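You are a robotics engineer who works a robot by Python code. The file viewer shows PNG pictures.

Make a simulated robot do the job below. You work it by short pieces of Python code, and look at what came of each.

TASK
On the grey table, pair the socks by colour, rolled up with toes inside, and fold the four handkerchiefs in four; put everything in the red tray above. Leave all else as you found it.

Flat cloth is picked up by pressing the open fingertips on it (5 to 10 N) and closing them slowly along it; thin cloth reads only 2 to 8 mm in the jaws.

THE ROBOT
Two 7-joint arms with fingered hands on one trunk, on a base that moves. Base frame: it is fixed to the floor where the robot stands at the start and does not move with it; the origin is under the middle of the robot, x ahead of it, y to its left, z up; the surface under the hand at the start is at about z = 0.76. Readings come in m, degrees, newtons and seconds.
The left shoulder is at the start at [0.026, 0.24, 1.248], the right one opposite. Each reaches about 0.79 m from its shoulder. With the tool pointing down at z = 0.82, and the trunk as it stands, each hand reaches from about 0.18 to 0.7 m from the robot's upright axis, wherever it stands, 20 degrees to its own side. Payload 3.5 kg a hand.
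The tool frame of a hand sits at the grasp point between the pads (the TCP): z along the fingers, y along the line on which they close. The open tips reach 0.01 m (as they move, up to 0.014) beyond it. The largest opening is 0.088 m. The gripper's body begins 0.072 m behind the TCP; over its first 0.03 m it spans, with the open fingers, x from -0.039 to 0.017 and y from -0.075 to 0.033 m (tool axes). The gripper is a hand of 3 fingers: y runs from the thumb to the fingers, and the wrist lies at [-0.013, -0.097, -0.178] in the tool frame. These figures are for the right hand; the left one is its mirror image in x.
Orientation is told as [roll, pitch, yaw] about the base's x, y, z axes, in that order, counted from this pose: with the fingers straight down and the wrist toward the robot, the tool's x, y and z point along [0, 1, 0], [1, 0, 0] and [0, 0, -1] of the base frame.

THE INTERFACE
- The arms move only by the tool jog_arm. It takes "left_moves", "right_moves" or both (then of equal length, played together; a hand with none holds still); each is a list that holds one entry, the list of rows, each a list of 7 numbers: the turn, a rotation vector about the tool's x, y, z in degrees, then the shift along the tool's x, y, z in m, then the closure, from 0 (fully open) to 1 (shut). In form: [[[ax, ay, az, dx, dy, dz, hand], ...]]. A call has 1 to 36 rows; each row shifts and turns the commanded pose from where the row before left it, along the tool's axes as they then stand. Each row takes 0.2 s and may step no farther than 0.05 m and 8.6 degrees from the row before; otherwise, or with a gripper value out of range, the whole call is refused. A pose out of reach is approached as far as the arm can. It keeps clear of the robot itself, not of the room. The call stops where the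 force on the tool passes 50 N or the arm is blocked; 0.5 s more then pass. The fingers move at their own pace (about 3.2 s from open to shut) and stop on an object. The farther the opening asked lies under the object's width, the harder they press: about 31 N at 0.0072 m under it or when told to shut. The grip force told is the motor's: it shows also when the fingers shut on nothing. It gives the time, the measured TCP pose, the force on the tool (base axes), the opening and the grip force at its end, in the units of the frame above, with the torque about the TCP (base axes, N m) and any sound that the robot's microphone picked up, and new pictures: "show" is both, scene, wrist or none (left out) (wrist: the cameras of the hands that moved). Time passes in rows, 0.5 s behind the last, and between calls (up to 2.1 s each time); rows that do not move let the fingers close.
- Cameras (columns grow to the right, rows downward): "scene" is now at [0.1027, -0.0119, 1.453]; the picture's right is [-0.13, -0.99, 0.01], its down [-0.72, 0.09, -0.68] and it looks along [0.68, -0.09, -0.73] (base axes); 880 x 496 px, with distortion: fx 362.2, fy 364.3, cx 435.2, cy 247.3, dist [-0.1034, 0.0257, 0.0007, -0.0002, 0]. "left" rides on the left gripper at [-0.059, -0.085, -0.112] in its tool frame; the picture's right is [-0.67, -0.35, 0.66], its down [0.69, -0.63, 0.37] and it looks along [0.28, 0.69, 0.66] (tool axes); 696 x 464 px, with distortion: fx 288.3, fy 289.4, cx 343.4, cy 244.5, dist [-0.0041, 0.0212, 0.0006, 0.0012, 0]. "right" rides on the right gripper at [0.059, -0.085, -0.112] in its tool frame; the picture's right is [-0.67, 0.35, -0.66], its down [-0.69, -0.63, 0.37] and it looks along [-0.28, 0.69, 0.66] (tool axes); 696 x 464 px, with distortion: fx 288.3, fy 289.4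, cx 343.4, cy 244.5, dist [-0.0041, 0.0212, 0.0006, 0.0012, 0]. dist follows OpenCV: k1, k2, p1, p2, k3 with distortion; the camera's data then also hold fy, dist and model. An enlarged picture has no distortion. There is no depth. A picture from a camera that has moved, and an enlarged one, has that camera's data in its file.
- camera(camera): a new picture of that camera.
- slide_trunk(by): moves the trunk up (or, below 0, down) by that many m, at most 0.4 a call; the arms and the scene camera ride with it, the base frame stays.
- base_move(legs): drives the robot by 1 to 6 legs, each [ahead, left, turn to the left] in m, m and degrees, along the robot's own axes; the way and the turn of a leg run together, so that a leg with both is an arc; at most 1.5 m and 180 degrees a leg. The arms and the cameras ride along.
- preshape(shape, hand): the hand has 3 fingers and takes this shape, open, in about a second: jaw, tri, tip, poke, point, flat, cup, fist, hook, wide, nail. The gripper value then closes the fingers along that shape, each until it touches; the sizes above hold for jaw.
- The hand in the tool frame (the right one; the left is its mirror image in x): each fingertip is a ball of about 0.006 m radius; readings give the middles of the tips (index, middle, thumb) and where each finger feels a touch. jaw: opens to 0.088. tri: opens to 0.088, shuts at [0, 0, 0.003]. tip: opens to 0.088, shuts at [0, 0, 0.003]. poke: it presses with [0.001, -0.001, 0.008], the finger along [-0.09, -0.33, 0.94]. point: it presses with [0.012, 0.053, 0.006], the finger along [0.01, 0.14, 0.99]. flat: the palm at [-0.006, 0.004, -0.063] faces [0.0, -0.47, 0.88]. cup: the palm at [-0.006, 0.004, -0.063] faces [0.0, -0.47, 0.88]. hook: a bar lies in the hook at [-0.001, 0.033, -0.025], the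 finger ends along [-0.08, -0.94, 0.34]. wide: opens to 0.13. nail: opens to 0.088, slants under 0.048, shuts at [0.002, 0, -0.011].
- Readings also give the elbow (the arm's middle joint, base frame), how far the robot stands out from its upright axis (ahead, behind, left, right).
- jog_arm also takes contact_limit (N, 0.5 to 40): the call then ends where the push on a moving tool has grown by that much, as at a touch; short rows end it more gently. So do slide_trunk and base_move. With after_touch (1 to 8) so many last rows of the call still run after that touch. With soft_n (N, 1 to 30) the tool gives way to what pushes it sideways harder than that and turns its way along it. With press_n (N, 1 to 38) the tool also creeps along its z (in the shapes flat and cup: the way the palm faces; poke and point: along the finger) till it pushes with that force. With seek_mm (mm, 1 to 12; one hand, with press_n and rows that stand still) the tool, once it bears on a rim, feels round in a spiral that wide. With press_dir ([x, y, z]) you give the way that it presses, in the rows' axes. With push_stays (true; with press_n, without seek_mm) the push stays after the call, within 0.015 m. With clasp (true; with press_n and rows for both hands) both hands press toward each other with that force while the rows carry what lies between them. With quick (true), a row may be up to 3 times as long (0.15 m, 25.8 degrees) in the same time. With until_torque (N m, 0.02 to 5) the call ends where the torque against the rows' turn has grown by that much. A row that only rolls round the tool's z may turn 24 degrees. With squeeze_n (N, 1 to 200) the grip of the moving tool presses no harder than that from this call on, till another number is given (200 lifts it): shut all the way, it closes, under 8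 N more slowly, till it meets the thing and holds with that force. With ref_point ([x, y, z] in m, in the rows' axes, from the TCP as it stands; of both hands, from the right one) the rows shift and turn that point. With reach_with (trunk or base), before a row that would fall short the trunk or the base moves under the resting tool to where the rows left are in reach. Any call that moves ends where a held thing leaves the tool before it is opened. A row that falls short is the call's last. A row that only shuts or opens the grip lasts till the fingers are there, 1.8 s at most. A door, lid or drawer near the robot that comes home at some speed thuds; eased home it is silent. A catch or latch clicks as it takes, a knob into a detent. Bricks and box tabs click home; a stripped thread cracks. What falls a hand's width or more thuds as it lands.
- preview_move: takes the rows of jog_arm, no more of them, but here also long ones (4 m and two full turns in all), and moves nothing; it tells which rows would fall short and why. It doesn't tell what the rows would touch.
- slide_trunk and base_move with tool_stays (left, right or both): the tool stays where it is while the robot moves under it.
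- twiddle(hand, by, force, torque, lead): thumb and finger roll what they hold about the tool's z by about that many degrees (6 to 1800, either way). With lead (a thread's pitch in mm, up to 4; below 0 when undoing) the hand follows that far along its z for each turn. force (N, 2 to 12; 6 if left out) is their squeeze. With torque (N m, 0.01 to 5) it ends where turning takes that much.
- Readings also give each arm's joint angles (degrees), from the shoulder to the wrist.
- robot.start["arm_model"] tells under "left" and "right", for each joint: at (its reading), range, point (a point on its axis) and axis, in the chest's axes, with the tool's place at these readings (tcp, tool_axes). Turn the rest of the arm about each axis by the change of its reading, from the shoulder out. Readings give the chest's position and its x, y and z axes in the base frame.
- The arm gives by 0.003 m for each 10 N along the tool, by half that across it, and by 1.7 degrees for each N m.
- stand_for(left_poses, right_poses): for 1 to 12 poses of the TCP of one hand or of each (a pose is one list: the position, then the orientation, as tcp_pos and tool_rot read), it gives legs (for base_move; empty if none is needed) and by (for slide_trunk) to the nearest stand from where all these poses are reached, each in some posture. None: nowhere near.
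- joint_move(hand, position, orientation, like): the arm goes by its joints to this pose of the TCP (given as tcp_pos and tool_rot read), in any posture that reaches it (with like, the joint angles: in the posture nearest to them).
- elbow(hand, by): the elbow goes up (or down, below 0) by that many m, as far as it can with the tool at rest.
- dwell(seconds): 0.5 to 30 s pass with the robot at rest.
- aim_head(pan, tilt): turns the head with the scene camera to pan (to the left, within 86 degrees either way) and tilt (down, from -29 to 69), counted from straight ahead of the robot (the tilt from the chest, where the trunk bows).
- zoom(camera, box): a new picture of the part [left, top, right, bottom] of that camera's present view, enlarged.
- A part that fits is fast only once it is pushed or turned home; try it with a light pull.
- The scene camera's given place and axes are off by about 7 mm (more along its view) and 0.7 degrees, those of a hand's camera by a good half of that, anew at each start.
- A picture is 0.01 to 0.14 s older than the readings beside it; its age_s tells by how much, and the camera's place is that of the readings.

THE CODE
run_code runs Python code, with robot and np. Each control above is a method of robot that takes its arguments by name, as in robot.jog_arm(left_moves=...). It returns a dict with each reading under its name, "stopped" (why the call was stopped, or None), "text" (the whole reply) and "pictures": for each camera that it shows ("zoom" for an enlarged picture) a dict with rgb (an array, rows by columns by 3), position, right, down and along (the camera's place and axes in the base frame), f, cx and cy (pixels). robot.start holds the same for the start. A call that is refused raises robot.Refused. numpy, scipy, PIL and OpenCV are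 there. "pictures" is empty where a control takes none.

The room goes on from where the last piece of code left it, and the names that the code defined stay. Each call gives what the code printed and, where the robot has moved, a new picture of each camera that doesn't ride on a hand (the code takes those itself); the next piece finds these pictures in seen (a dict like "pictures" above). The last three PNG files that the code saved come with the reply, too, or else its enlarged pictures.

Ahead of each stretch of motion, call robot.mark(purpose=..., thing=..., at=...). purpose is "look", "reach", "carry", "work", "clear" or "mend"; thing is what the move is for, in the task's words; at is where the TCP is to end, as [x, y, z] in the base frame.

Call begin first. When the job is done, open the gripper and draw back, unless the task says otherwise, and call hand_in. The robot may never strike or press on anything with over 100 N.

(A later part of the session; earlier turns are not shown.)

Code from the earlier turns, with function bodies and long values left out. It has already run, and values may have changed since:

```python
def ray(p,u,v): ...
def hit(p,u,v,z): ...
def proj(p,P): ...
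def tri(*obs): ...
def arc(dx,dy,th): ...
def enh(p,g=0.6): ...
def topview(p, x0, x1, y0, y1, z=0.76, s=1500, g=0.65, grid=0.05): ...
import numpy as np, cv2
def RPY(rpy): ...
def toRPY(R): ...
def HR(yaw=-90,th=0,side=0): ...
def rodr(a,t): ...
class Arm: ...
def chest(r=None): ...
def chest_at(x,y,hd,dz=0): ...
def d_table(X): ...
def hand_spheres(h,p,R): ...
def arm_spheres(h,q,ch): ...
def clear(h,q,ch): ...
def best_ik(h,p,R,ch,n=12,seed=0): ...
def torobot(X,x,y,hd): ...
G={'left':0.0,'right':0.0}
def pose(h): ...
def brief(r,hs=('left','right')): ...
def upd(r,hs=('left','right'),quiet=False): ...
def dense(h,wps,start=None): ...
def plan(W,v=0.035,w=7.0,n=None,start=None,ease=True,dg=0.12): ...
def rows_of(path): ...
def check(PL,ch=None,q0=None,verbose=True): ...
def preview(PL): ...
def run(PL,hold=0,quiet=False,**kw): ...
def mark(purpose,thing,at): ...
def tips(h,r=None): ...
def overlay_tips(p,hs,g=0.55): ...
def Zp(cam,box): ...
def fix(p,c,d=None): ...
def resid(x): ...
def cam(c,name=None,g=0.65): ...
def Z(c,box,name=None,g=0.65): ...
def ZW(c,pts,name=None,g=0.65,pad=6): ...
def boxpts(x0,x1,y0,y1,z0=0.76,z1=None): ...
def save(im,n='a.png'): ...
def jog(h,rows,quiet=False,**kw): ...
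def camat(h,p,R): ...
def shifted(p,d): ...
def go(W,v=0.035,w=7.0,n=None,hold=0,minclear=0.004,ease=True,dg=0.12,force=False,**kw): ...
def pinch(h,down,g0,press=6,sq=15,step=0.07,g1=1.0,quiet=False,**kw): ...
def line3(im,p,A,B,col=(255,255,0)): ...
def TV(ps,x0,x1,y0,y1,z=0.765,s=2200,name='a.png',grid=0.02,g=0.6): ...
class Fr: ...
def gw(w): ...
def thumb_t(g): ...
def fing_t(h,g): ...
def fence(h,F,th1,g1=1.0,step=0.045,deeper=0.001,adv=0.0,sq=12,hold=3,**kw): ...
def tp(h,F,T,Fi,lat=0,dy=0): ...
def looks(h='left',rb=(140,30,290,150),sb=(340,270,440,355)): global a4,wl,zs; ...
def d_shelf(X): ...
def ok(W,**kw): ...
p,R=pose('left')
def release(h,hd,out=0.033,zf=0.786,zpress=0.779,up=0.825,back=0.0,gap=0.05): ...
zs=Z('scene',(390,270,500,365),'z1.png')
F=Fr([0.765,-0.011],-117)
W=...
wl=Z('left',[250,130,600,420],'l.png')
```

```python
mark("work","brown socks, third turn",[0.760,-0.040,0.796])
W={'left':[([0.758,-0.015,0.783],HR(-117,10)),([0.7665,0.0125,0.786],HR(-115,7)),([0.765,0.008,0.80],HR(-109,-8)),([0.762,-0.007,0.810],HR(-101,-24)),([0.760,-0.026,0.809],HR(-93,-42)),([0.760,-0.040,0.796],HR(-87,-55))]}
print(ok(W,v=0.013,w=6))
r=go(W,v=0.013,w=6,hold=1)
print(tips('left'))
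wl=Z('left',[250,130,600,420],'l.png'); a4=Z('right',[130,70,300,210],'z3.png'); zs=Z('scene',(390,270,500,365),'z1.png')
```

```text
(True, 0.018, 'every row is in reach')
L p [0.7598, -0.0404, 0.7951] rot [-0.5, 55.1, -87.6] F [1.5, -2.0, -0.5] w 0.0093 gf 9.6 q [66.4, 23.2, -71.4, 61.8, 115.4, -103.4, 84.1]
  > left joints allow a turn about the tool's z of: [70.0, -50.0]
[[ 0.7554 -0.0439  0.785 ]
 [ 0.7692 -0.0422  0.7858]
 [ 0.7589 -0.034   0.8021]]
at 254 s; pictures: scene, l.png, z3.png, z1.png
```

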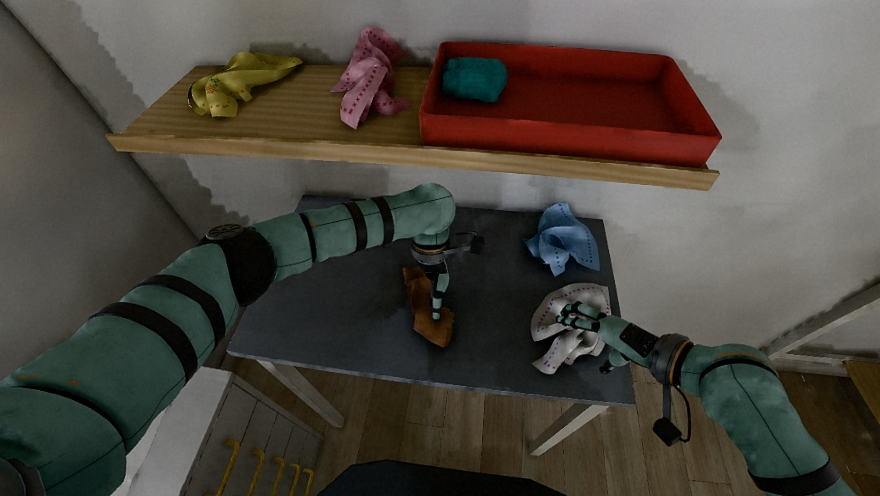

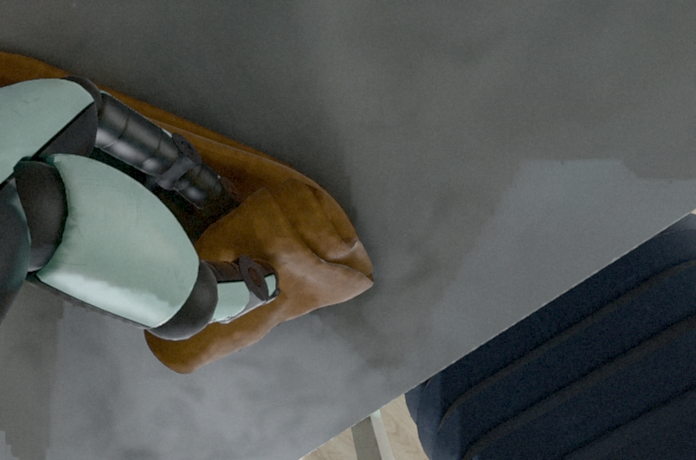

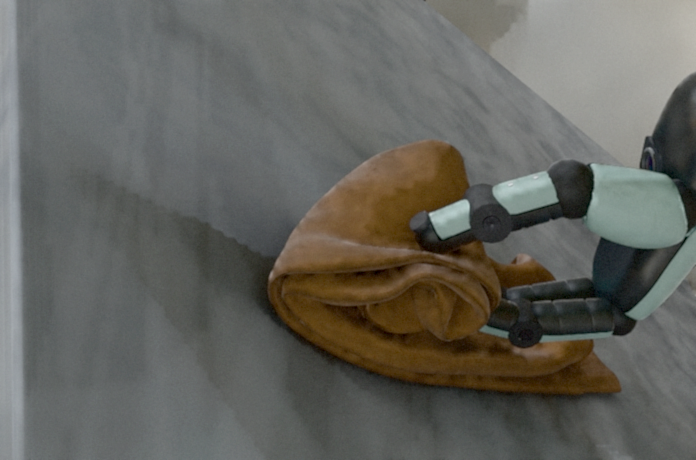

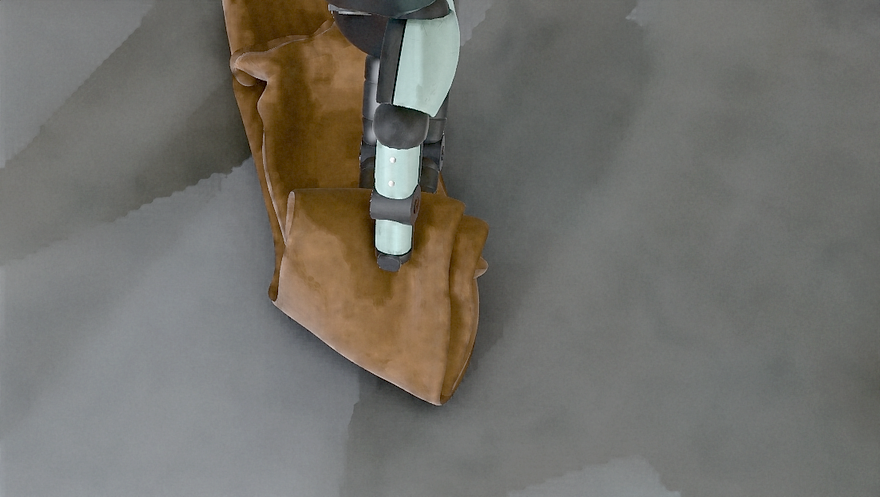

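```python
r=go({'left':[([0.769,-0.039,0.796],HR(-80,-55))]},v=0.006,w=4,quiet=True,ease=False)
mark("clear","brown socks, third turn",[0.77,-0.04,0.84])
r=release('left',-80,out=0.038,zf=0.785,zpress=0.785,up=0.832,back=0.035,gap=0.065)
wl=Z('left',[250,130,660,460]); a4=Z('right',[130,70,300,210],'z3.png'); zs=Z('scene',(380,250,500,365),'z1.png')
TV([wl,zs],0.71,0.87,-0.18,0.05,z=0.775,s=3000,grid=0.01,name='z1.png')
```

```text
L p [0.7668, -0.0297, 0.8401] rot [-0.1, -11.0, -80.2] F [-1.2, -1.6, -2.2] w 0.0541 gf 0.1 q [57.4, 34.2, -81.8, 117.8, 49.3, -121.7, 145.8]
  > left joints allow a turn about the tool's z of: [220.0, -50.0]
at 260 s; pictures: scene, z3.png, z1.png
```

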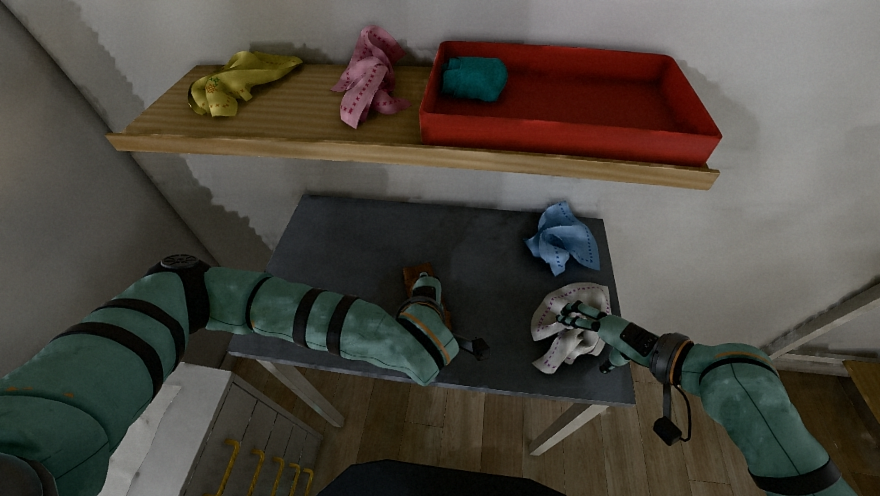

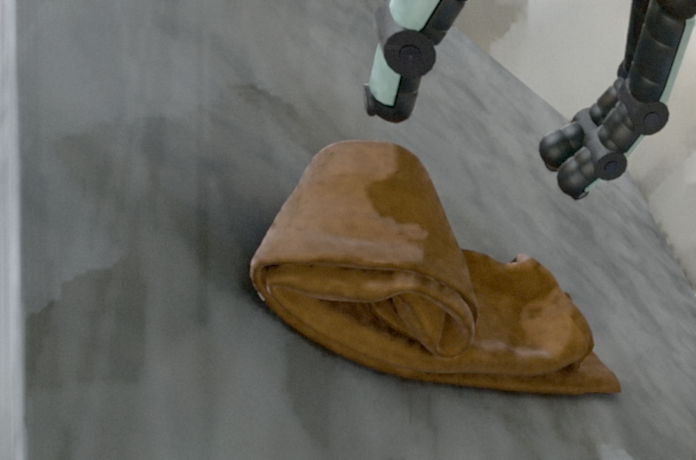

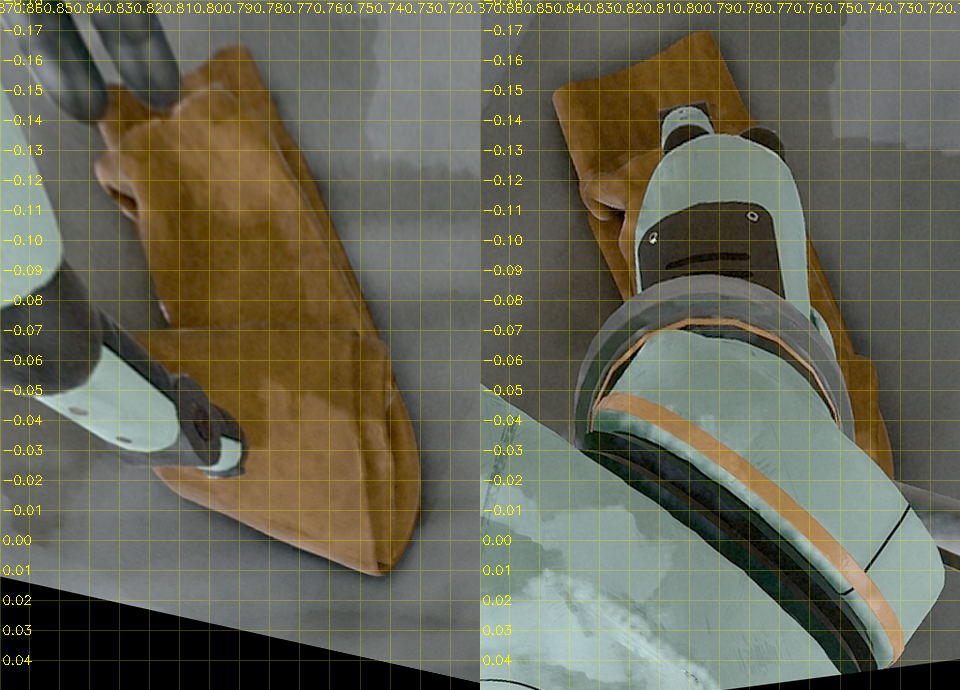

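```python
F=Fr([0.776,-0.001],-100)
mark("reach","brown socks, last turn",F.p(0.035,0.78))
W={'left':[tp('left',F,(-0.014,0.797),(0.047,0.812)),tp('left',F,(-0.015,0.7667),(0.047,0.781))]}
r=go(W,v=0.011,w=5,dg=0.05,hold=1)
a4=Z('right',[130,70,300,210],'z2.png')
mark("work","brown socks, last turn",F.p(0.035,0.78))
W={'left':[tp('left',F,(0.001,0.767),(0.047,0.780)),tp('left',F,(0.013,0.770),(0.047,0.779)),tp('left',F,(0.022,0.776),(0.048,0.779)),(None,None,1.0)]}
r=go(W,v=0.004,w=3,dg=0.045,hold=2,ease=False,squeeze_n=10)
print([F.loc(x) for x in tips('left')])
wl=Z('left',[250,130,600,420],'l.png'); a4=Z('right',[130,70,300,210],'z3.png')
```

```text
L p [0.7737, -0.0169, 0.7778] rot [0.1, -13.3, -99.9] F [-1.5, -1.3, 0.5] w 0.0509 gf 0.0 q [59.5, 39.9, -98.1, 114.7, 22.0, -89.8, 132.4]
  > left_touch: [-, -, [-0.003, -0.036, 0.0108]]
  > left joints allow a turn about the tool's z of: [250.0, -80.0]
L p [0.7696, -0.035, 0.78] rot [-0.2, -8.9, -99.9] F [-0.2, 0.3, 0.0] w 0.0104 gf 10.7 q [64.6, 39.4, -98.4, 111.6, 28.9, -83.7, 129.4]
  > left joints allow a turn about the tool's z of: [250.0, -80.0]
[array([ 0.0452, -0.005 ,  0.7783]), array([0.0452, 0.0099, 0.7783]), array([ 0.026 , -0.0011,  0.7769])]
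at 266 s; pictures: scene, z2.png, l.png, z3.png
```

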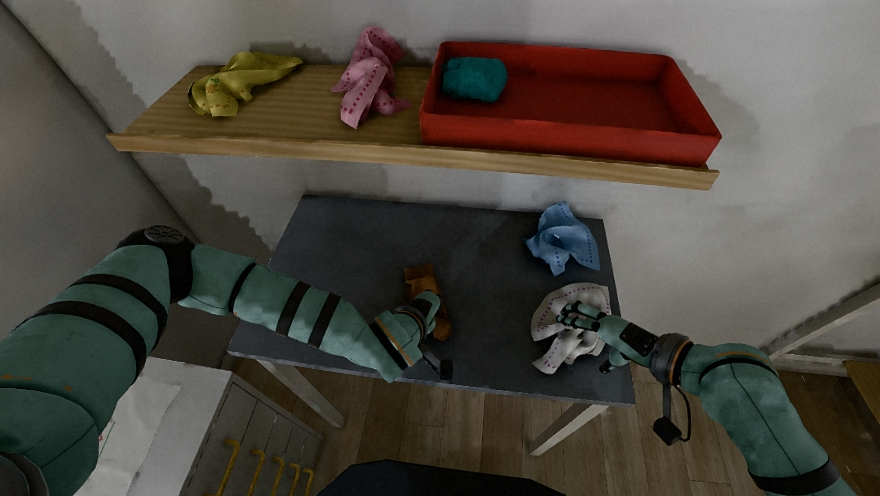

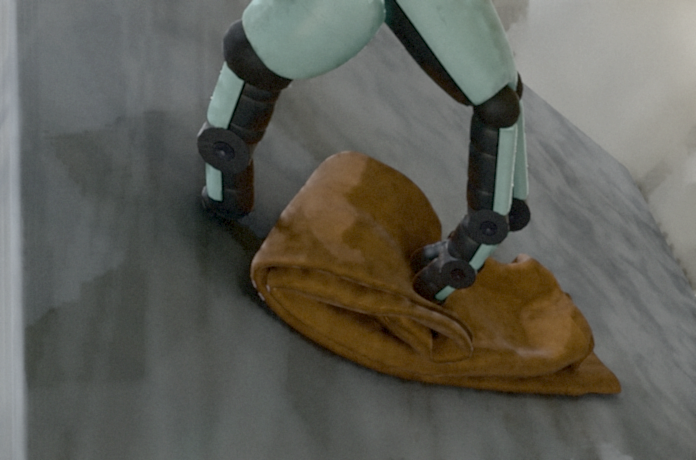

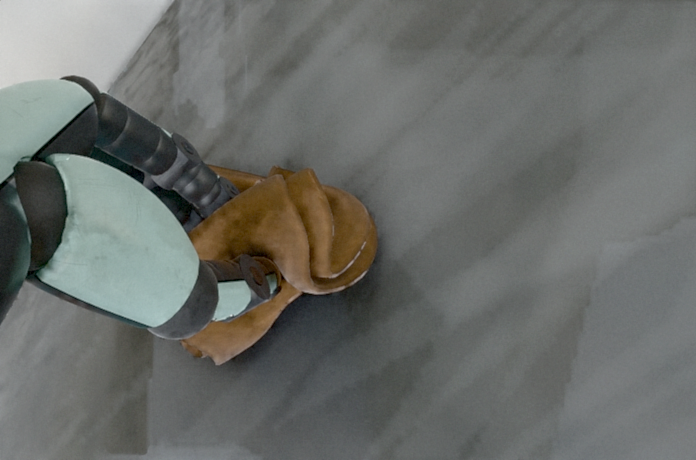

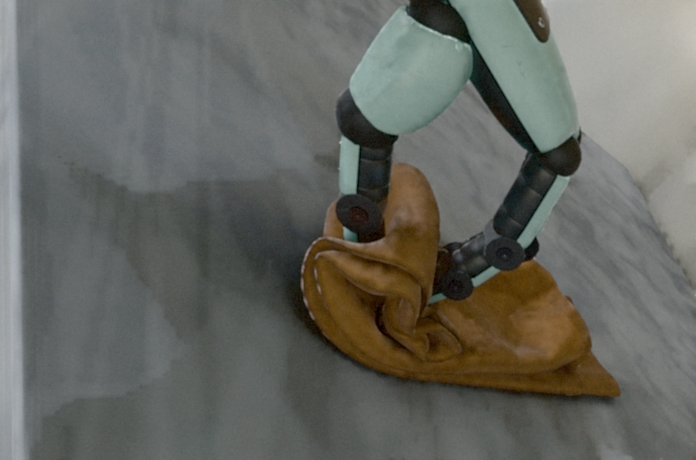

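```python
mark("work","brown socks, last turn",[0.797,-0.05,0.80])
W={'left':[([0.773,-0.016,0.785],HR(-99,10)),([0.778,0.005,0.788],HR(-96,6)),([0.781,0.0,0.802],HR(-90,-8)),([0.786,-0.015,0.812],HR(-83,-24)),([0.792,-0.034,0.812],HR(-76,-42)),([0.797,-0.05,0.80],HR(-71,-56))]}
print(ok(W,v=0.013,w=6))
r=go(W,v=0.013,w=6,hold=1)
print(tips('left'))
wl=Z('left',[250,130,600,420],'l.png'); a4=Z('right',[130,60,300,200],'z3.png'); zs=Z('scene',(370,260,480,355),'z1.png')
```

```text
(True, 0.014, 'every row is in reach')
L p [0.7972, -0.0504, 0.799] rot [0.2, 56.1, -71.0] F [1.0, -2.1, 0.1] w 0.0097 gf 10.6 q [68.7, 33.1, -79.3, 66.8, 122.1, -92.5, 90.2]
  > left joints allow a turn about the tool's z of: [90.0, -50.0]
[[ 0.7936 -0.0541  0.7891]
 [ 0.8062 -0.0498  0.7909]
 [ 0.7944 -0.0445  0.8055]]
at 273 s; pictures: scene, l.png, z3.png, z1.png
```

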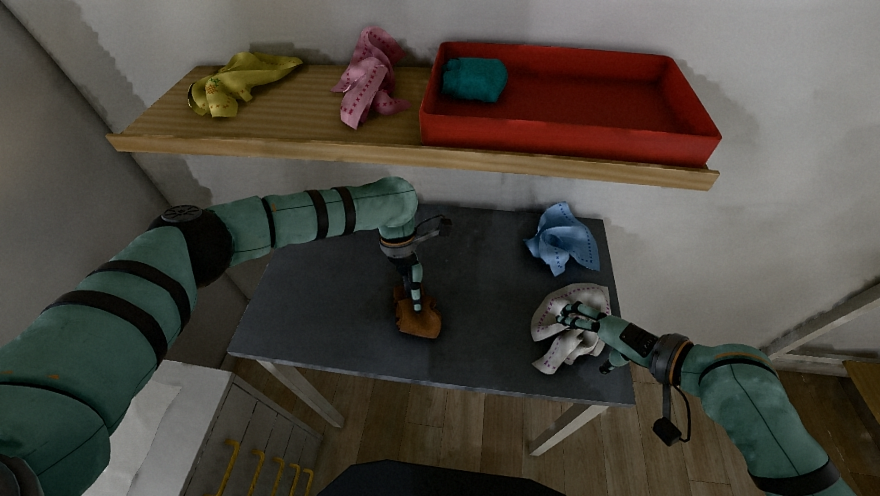

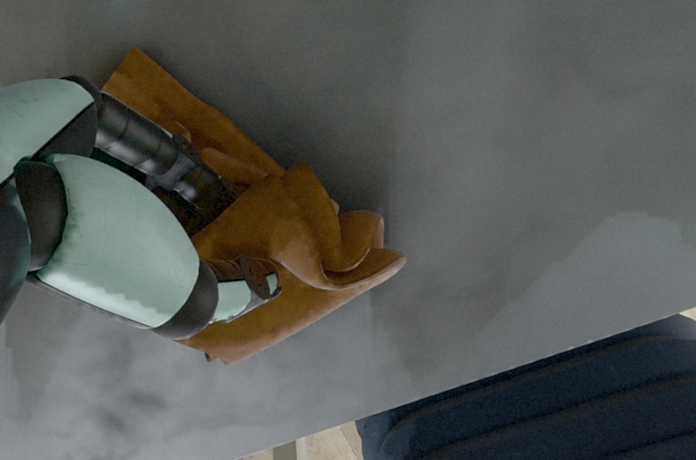

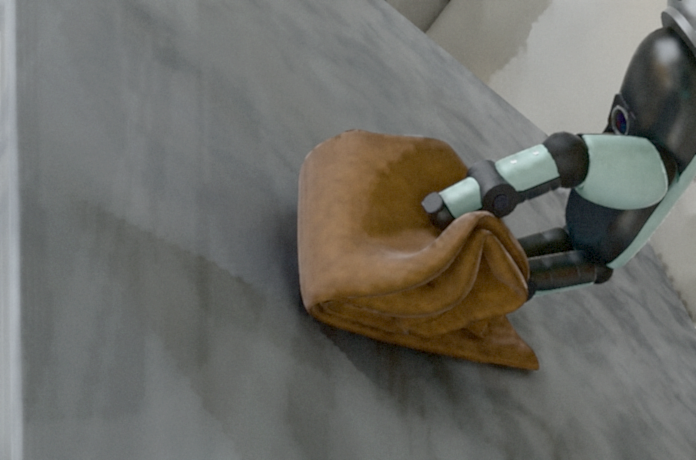

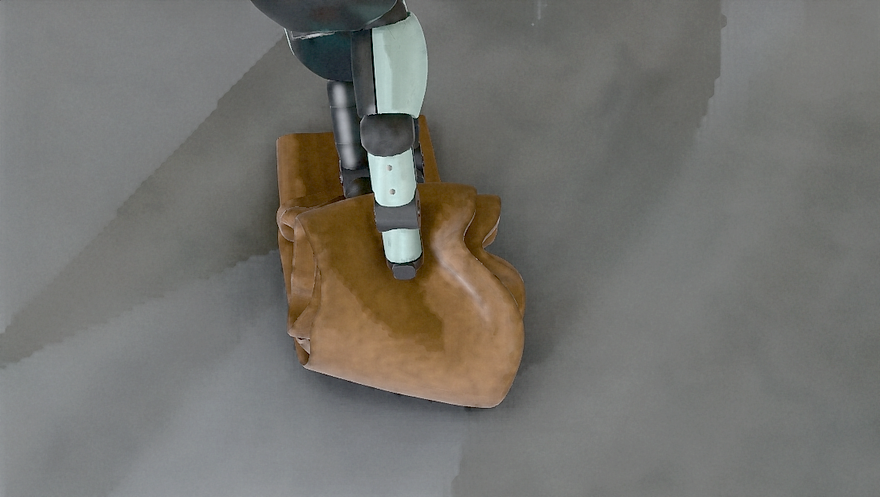

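```python
r=go({'left':[([0.805,-0.058,0.798],HR(-71,-58))]},v=0.006,w=4,quiet=True,ease=False)
mark("clear","brown socks, last turn",[0.80,-0.05,0.845])
r=release('left',-71,out=0.044,zf=0.787,zpress=0.790,up=0.838,back=0.03,gap=0.075)
wl=Z('left',[250,130,660,460]); a4=Z('right',[130,60,300,200],'z3.png'); zs=Z('scene',(370,250,490,365),'z1.png')
TV([wl,zs],0.73,0.88,-0.15,0.03,z=0.775,s=3000,grid=0.01,name='z1.png')
```

```text
L p [0.8041, -0.0592, 0.8465] rot [0.2, -9.3, -70.8] F [-0.7, -1.5, -1.2] w 0.0646 gf 0.0 q [72.8, 38.7, -93.4, 114.9, 61.8, -115.8, 159.4]
  > left joints allow a turn about the tool's z of: [260.0, -10.0]
at 280 s; pictures: scene, z3.png, z1.png
```

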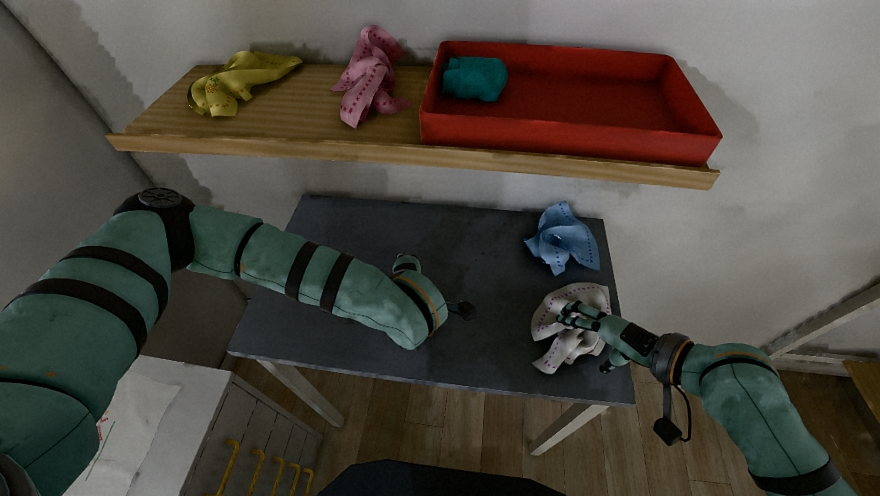

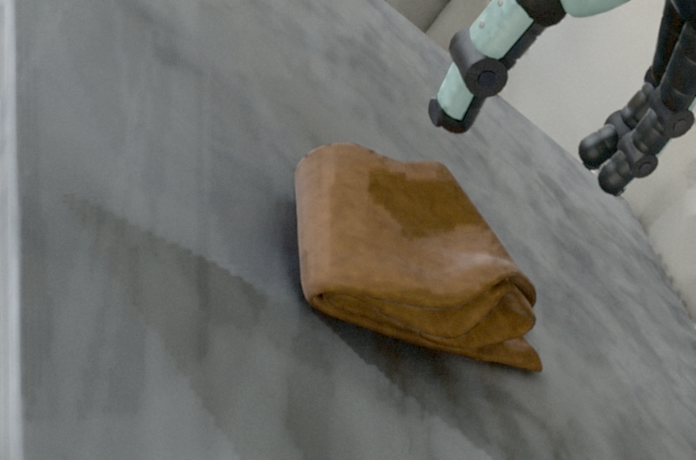

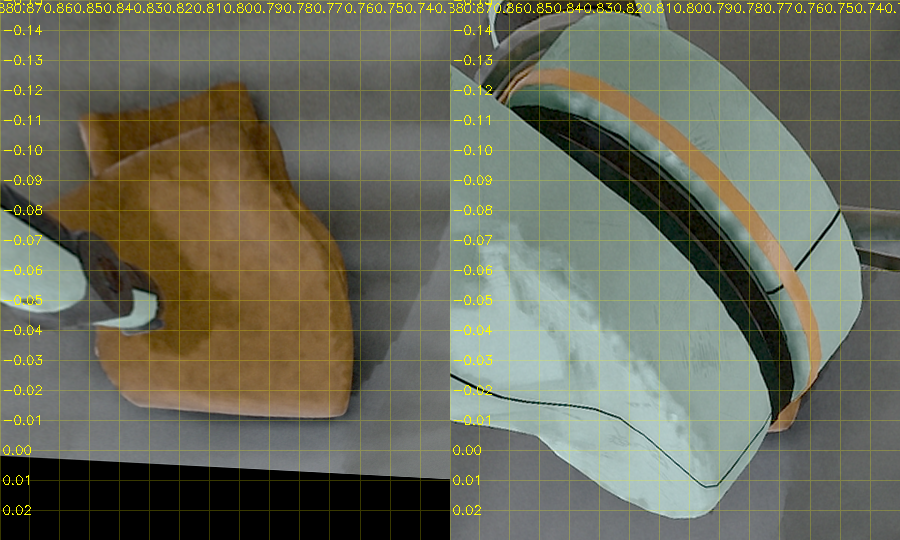

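```python
F=Fr([0.814,-0.065],-82)
mark("reach","brown sock roll",F.p(0,0.773))
r=upd(robot.preshape(shape='wide',hand='left'),('left',),quiet=True); G['left']=0
r=go({'left':[F.w(0.0,0.825,3,0.03),F.w(0,0.768,0,0.05)]},v=0.02,hold=1)
print([F.loc(x) for x in tips('left')])
wl=cam('left','l.png'); a4=Z('right',(120,40,300,200),'z3.png')
```

```text
L p [0.8144, -0.0652, 0.7677] rot [-0.2, -0.3, -82.1] F [0.6, -1.1, -0.7] w 0.1231 gf 0.2 q [68.1, 40.4, -97.7, 103.9, 46.0, -83.6, 135.2]
  > left joints allow a turn about the tool's z of: [360.0, -40.0]
[array([ 0.0671, -0.0051,  0.777 ]), array([0.068 , 0.0098, 0.7761]), array([-0.0679,  0.0002,  0.777 ])]
at 284 s; pictures: scene, l.png, z3.png
```

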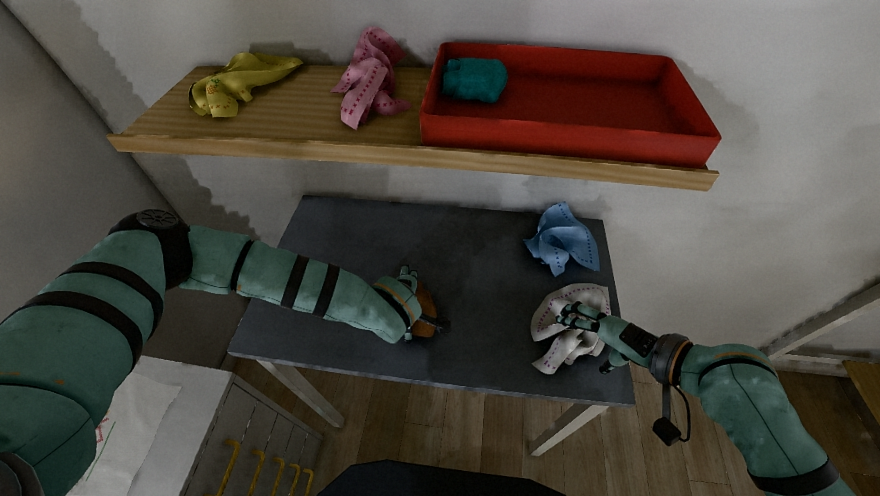

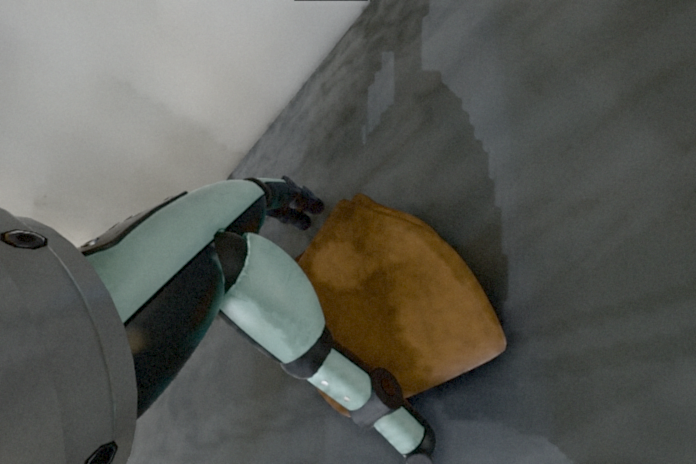

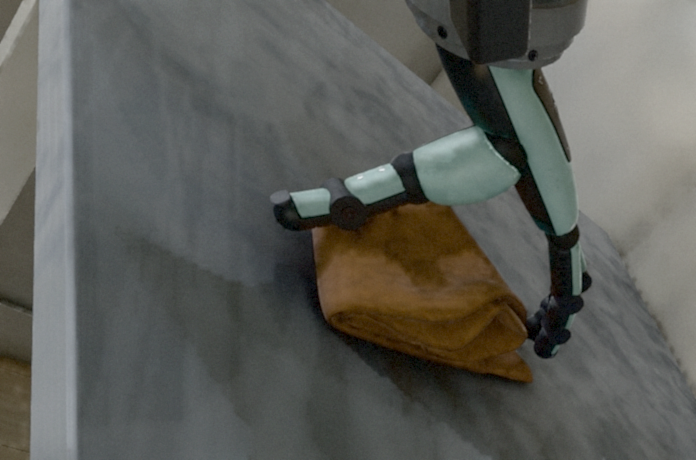

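```python
r=go({'left':[F.w(0,0.7648,0,0.15),F.w(0,0.768,0,0.25),F.w(0,0.7712,0,0.35),F.w(0,0.7735,0,0.5),F.w(0,0.776,0,0.69)]},v=0.01,dg=0.045,hold=2,ease=False,squeeze_n=10)
a4=Z('right',(120,40,300,200),'z2.png')
mark("carry","brown sock roll",[0.728,-0.19,1.135])
r=go({'left':[F.w(-0.012,0.805,5)]},v=0.012,hold=0)
wl=cam('left','l.png'); a4=Z('right',(120,10,300,170),'z3.png')
```

```text
L p [0.8136, -0.0655, 0.7766] rot [-0.2, 0.3, -82.1] F [-0.6, -0.9, -1.8] w 0.0305 gf 2.4 q [68.8, 41.0, -96.9, 105.1, 47.9, -84.3, 134.6]
  > left joints allow a turn about the tool's z of: [360.0, -40.0]
L p [0.812, -0.053, 0.805] rot [0.2, -5.4, -81.9] F [-1.4, -1.9, -2.0] w 0.0302 gf 0.6 q [69.6, 42.3, -97.1, 113.1, 47.1, -95.7, 142.9]
  > left joints allow a turn about the tool's z of: [350.0, -30.0]
at 291 s; pictures: scene, z2.png, l.png, z3.png
```

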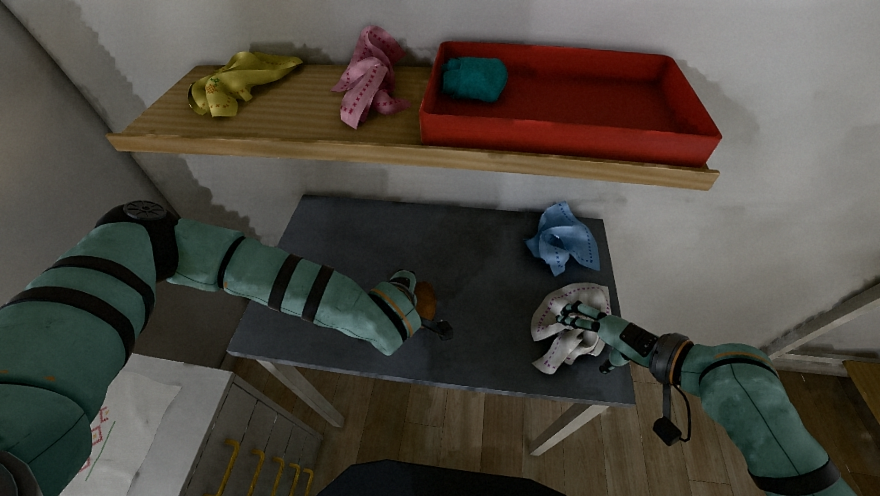

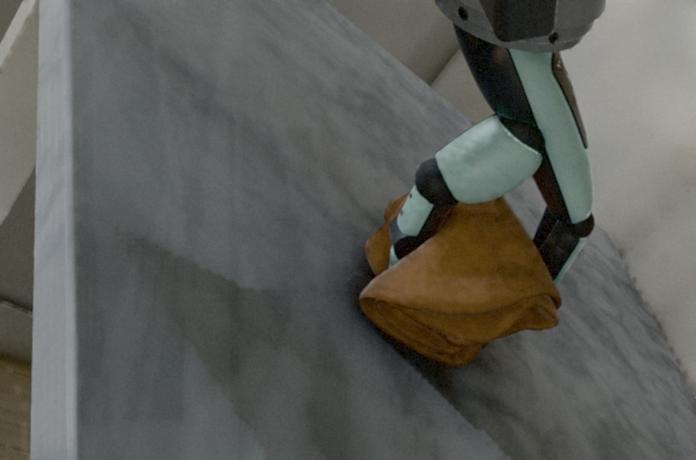

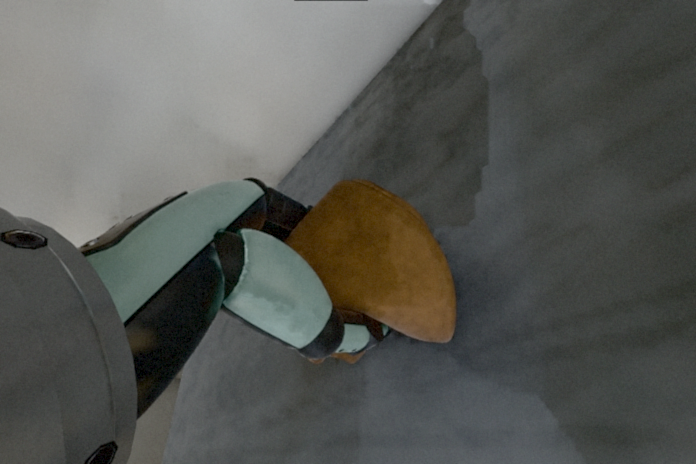

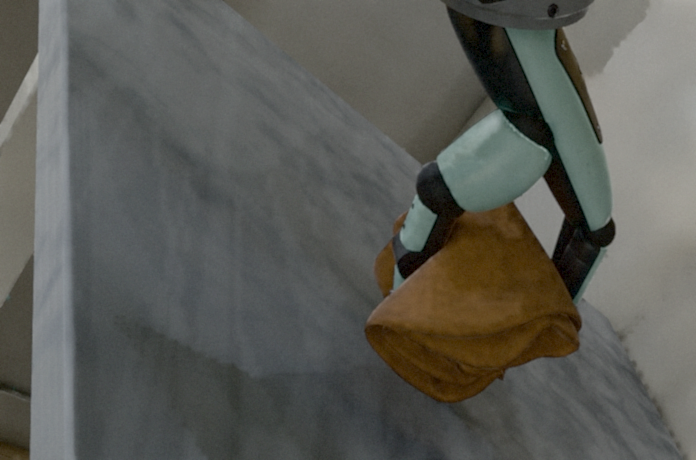

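```python
best=None
for x1,th1,th2,yw in [(0.77,18,30,-95),(0.76,15,25,-100),(0.76,20,32,-105),(0.75,20,30,-115)]:
    W={'left':[([0.795,-0.03,0.88],HR(-88,10)),([x1,-0.03,1.03],HR(yw,th1)),([0.735,-0.05,1.18],HR(yw,th2)),([0.73,-0.14,1.205],HR(-95,20)),([0.728,-0.187,1.17],HR(-92,5)),([0.728,-0.192,1.135],HR(-91,1))]}
    o=ok(W,v=0.04); print(x1,th1,th2,yw,o)
    if o[0] and o[1]>0.012: best=W; break
if best:
    r=go(best,v=0.04,hold=1)
    wl=cam('left','l.png'); zs=Z('scene',[390,10,590,160],'z1.png')
    TV([wl],0.62,0.82,-0.36,-0.1,z=1.105,s=2500,name='a.png')
```

```text
0.77 18 30 -95 (True, 0.026, 'every row is in reach')
L p [0.7282, -0.1924, 1.1338] rot [-0.1, -0.8, -90.9] F [-1.4, -2.1, -3.0] w 0.0302 gf 0.6 q [100.8, 38.4, -68.0, 84.4, 95.9, -100.1, 97.9]
  > left joints allow a turn about the tool's z of: [110.0, -80.0]
at 296 s; pictures: scene, l.png, z1.png, a.png
```

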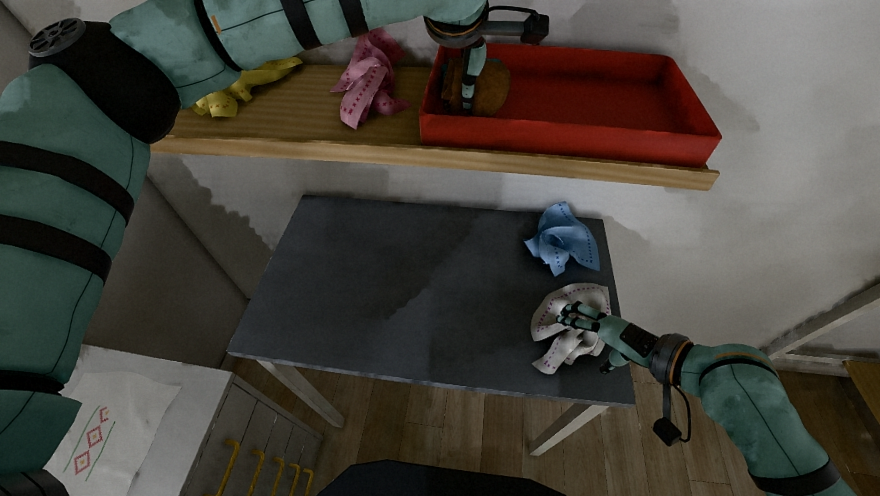

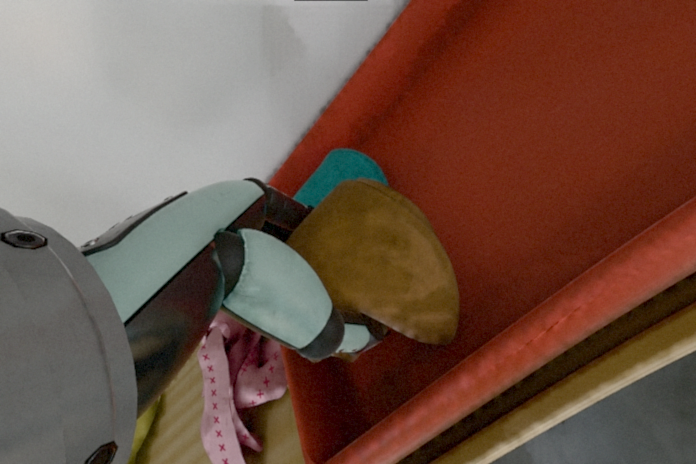

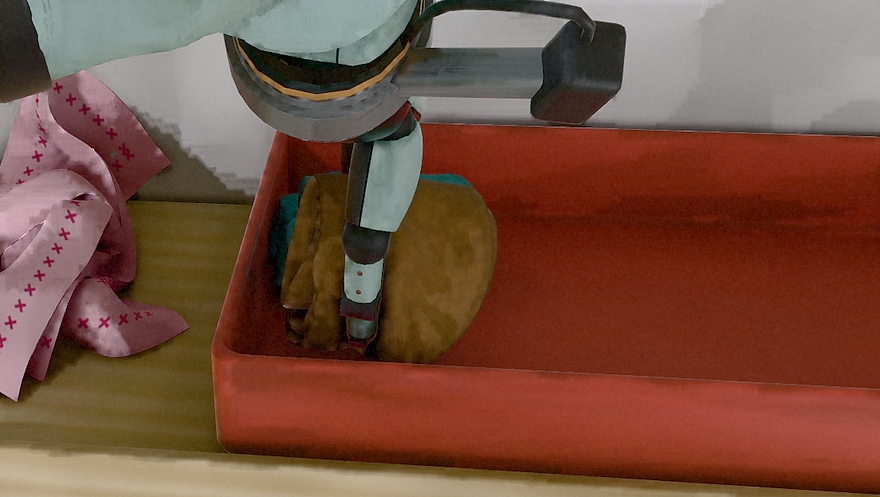

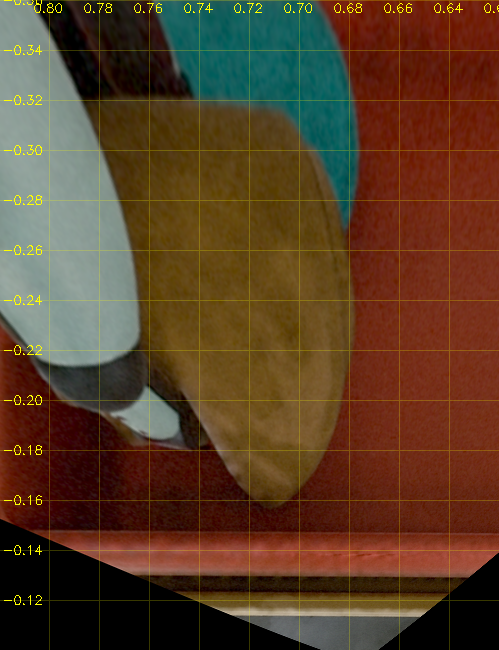

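```python
mark("carry","brown sock roll",[0.733,-0.194,1.107])
r=go({'left':[([0.733,-0.194,1.107],HR(-90,0))]},v=0.008,contact_limit=6)
p,R=pose('left')
mark("clear","brown sock roll",[0.74,-0.17,1.22])
r=go({'left':[(p+[0,-0.001,0.002],None,0.40),(p+[0,-0.005,0.028],None,0.30),(p+[0,-0.004,0.075],HR(-90,4),0.28),([0.74,-0.17,1.225],HR(-92,14),0.3)]},v=0.02,dg=0.05,hold=1)
wl=cam('left','l.png'); zs=Z('scene',[390,10,590,160],'z1.png'); print(r['left_elbow'])
```

```text
left rows 5 clear shelf/table/wall [0.001 0.382 0.138] at [5 5 4] ikerr 0.0001 qend [ 98.  38. -69.  85.  93. -98.  99.]
arm-arm 0.308 at 5
Traceback (most recent call last):
  File "code95", line 3, in <module>
    r=go({'left':[([0.733,-0.194,1.107],HR(-90,0))]},v=0.008,contact_limit=6)
  File "code32", line 5, in go
    if c.min()<minclear: check(PL); raise RuntimeError('too close: %s %s'%(h,c))
                                    ^^^^^^^^^^^^^^^^^^^^^^^^^^^^^^^^^^^^^^^^^^^^
RuntimeError: too close: left [0.001 0.382 0.138]
at 296 s; pictures: none, as the robot has not moved
```

```python
r=go({'left':[([0.733,-0.198,1.107],HR(-90,-2))]},v=0.008,contact_limit=6,minclear=0.0)
p,R=pose('left')
mark("clear","brown sock roll",[0.74,-0.17,1.22])
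r=go({'left':[(p+[0,-0.001,0.002],None,0.45),(p+[0,-0.005,0.022],None,0.33),(p+[0,-0.006,0.075],HR(-90,4),0.28),([0.74,-0.17,1.225],HR(-92,14),0.3)]},v=0.02,dg=0.05,hold=1,minclear=0.0)
wl=cam('left','l.png'); zs=Z('scene',[390,10,590,160],'z1.png'); print(r['left_elbow'])
```

```text
L p [0.7329, -0.1979, 1.1073] rot [0.3, 1.9, -90.0] F [-0.6, -0.9, -1.1] w 0.0302 gf 0.5 q [98.6, 37.2, -68.9, 82.0, 95.7, -99.2, 96.6]
  > left joints allow a turn about the tool's z of: [100.0, -80.0]
L p [0.7409, -0.1705, 1.2249] rot [0.0, -14.1, -92.0] F [-1.6, -0.7, -0.5] w 0.0924 gf 0.0 q [107.3, 46.1, -65.6, 96.3, 93.4, -103.5, 103.8]
  > left joints allow a turn about the tool's z of: [130.0, -80.0]
[1.024, 0.06, 1.309]
at 303 s; pictures: scene, l.png, z1.png
```

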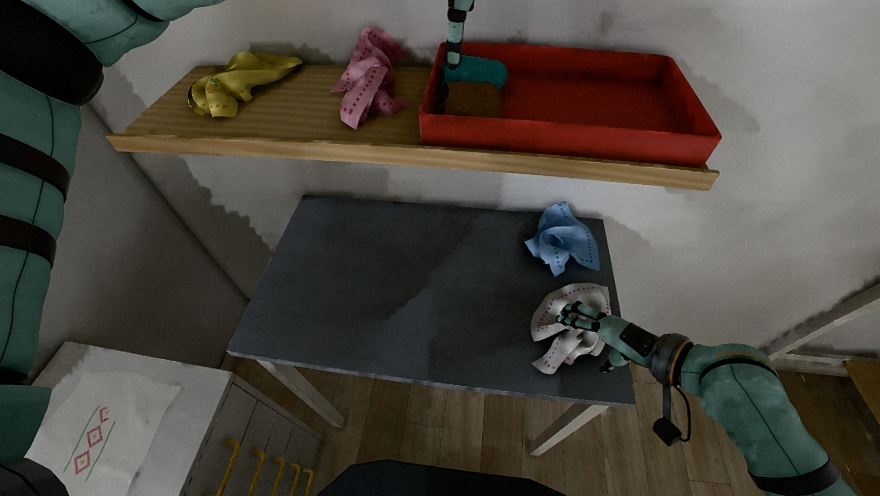

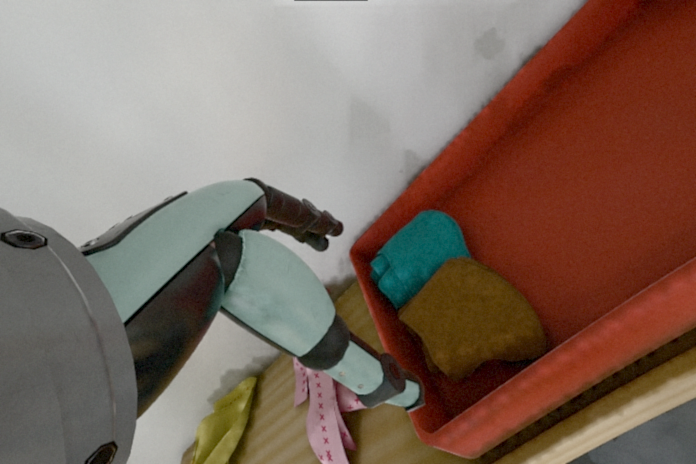

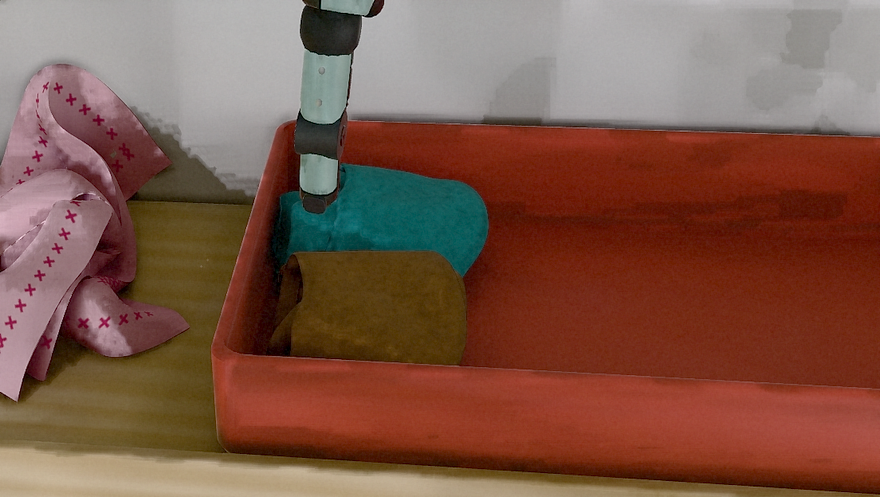

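```python
zp=Z('scene',[315,18,430,135],'z1.png',0.6); zy=Z('scene',[180,42,310,125],'z2.png',0.6); lp=Z('left',[260,340,400,464],'z3.png',0.6)
```

```text
at 303 s; pictures: z1.png, z2.png, z3.png
```

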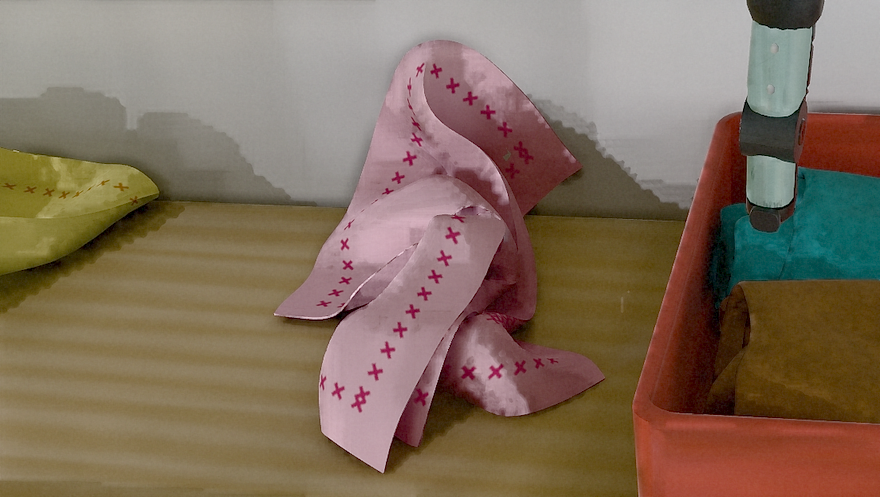

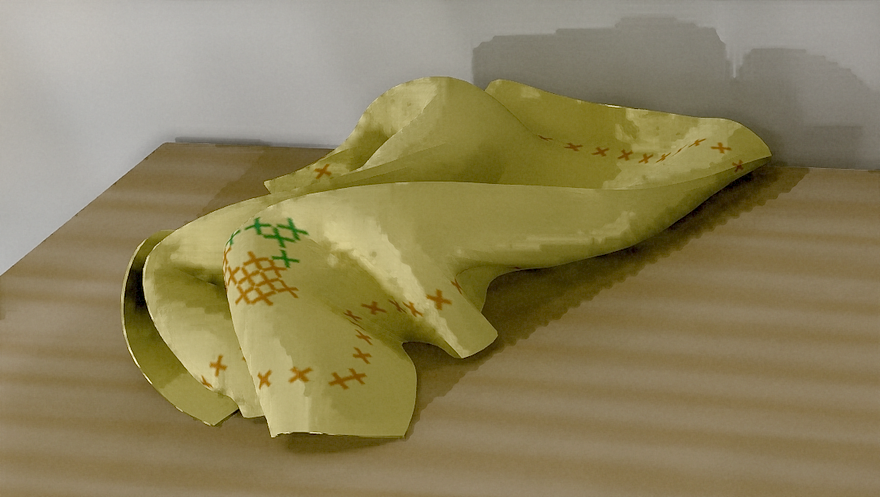

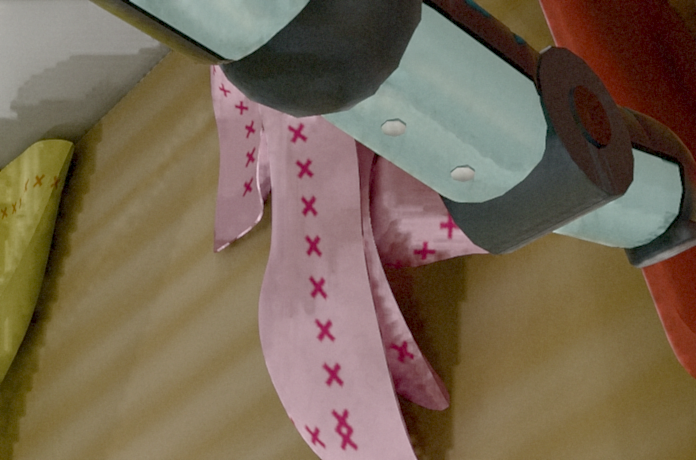

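```python
zb_=Z('scene',[515,195,612,282],'z1.png',0.6); zw=Z('scene',[520,275,625,380],'z2.png',0.6); rw=Z('right',[170,280,480,464],'z3.png',0.7)
```

```text
at 303 s; pictures: z1.png, z2.png, z3.png
```

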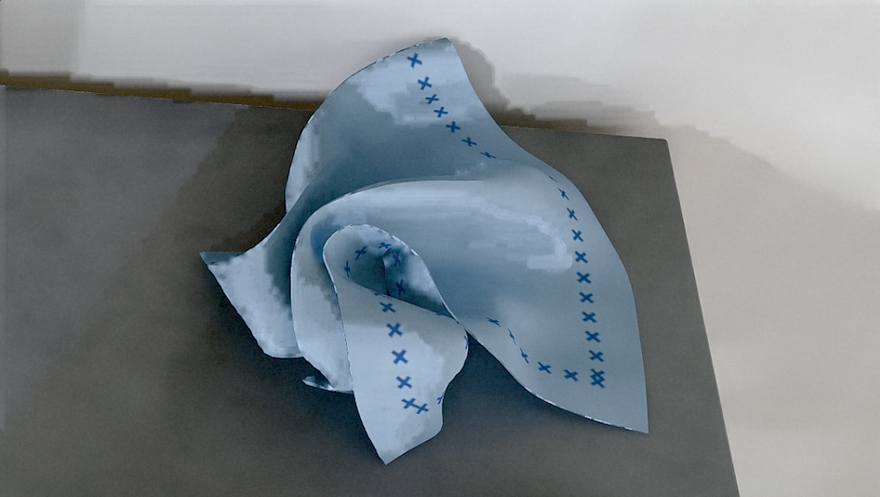

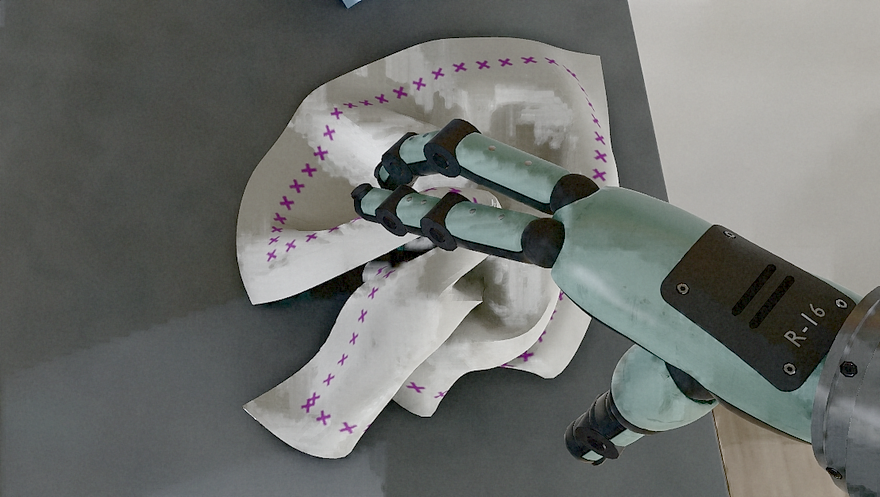

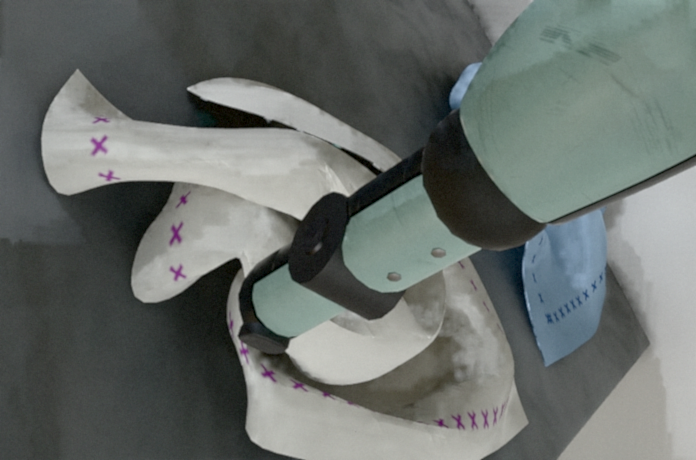

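```python
r=upd(robot.preshape(shape='jaw',hand='left'),('left',),quiet=True); G['left']=0
PD=np.array([0.441,-0.143]); PE=np.array([0.570,-0.040])
W={'left':[([0.72,-0.045,1.19],HR(-105,22),0.2),([0.66,-0.015,1.02],HR(-118,12),0.45),([0.59,-0.03,0.87],HR(-125,4),0.65),(np.r_[PE,0.805],HR(-125,0),0.72)],
   'right':[([0.515,0.0,0.865],HR(-48,20),0.15),([0.475,-0.05,0.85],HR(-62,12),0.45),([0.445,-0.125,0.825],HR(-74,3),0.65),(np.r_[PD,0.80],HR(-76,0),0.72)]}
PL=plan(W,v=0.04); check(PL); print(ok(W,v=0.04))
```

```text
left rows 16 clear shelf/table/wall [0.068 0.08  0.178] at [10 16  0] ikerr 0.0000 qend [ 74.  12. -90.  84.  50. -66.  90.]
right rows 16 clear shelf/table/wall [0.052 0.075 0.187] at [14 16 16] ikerr 0.0002 qend [ 23.  28. -10.  92.  51. -78.  25.]
arm-arm 0.053 at 16
(True, 0.052, 'every row is in reach')
at 304 s; pictures: scene
```

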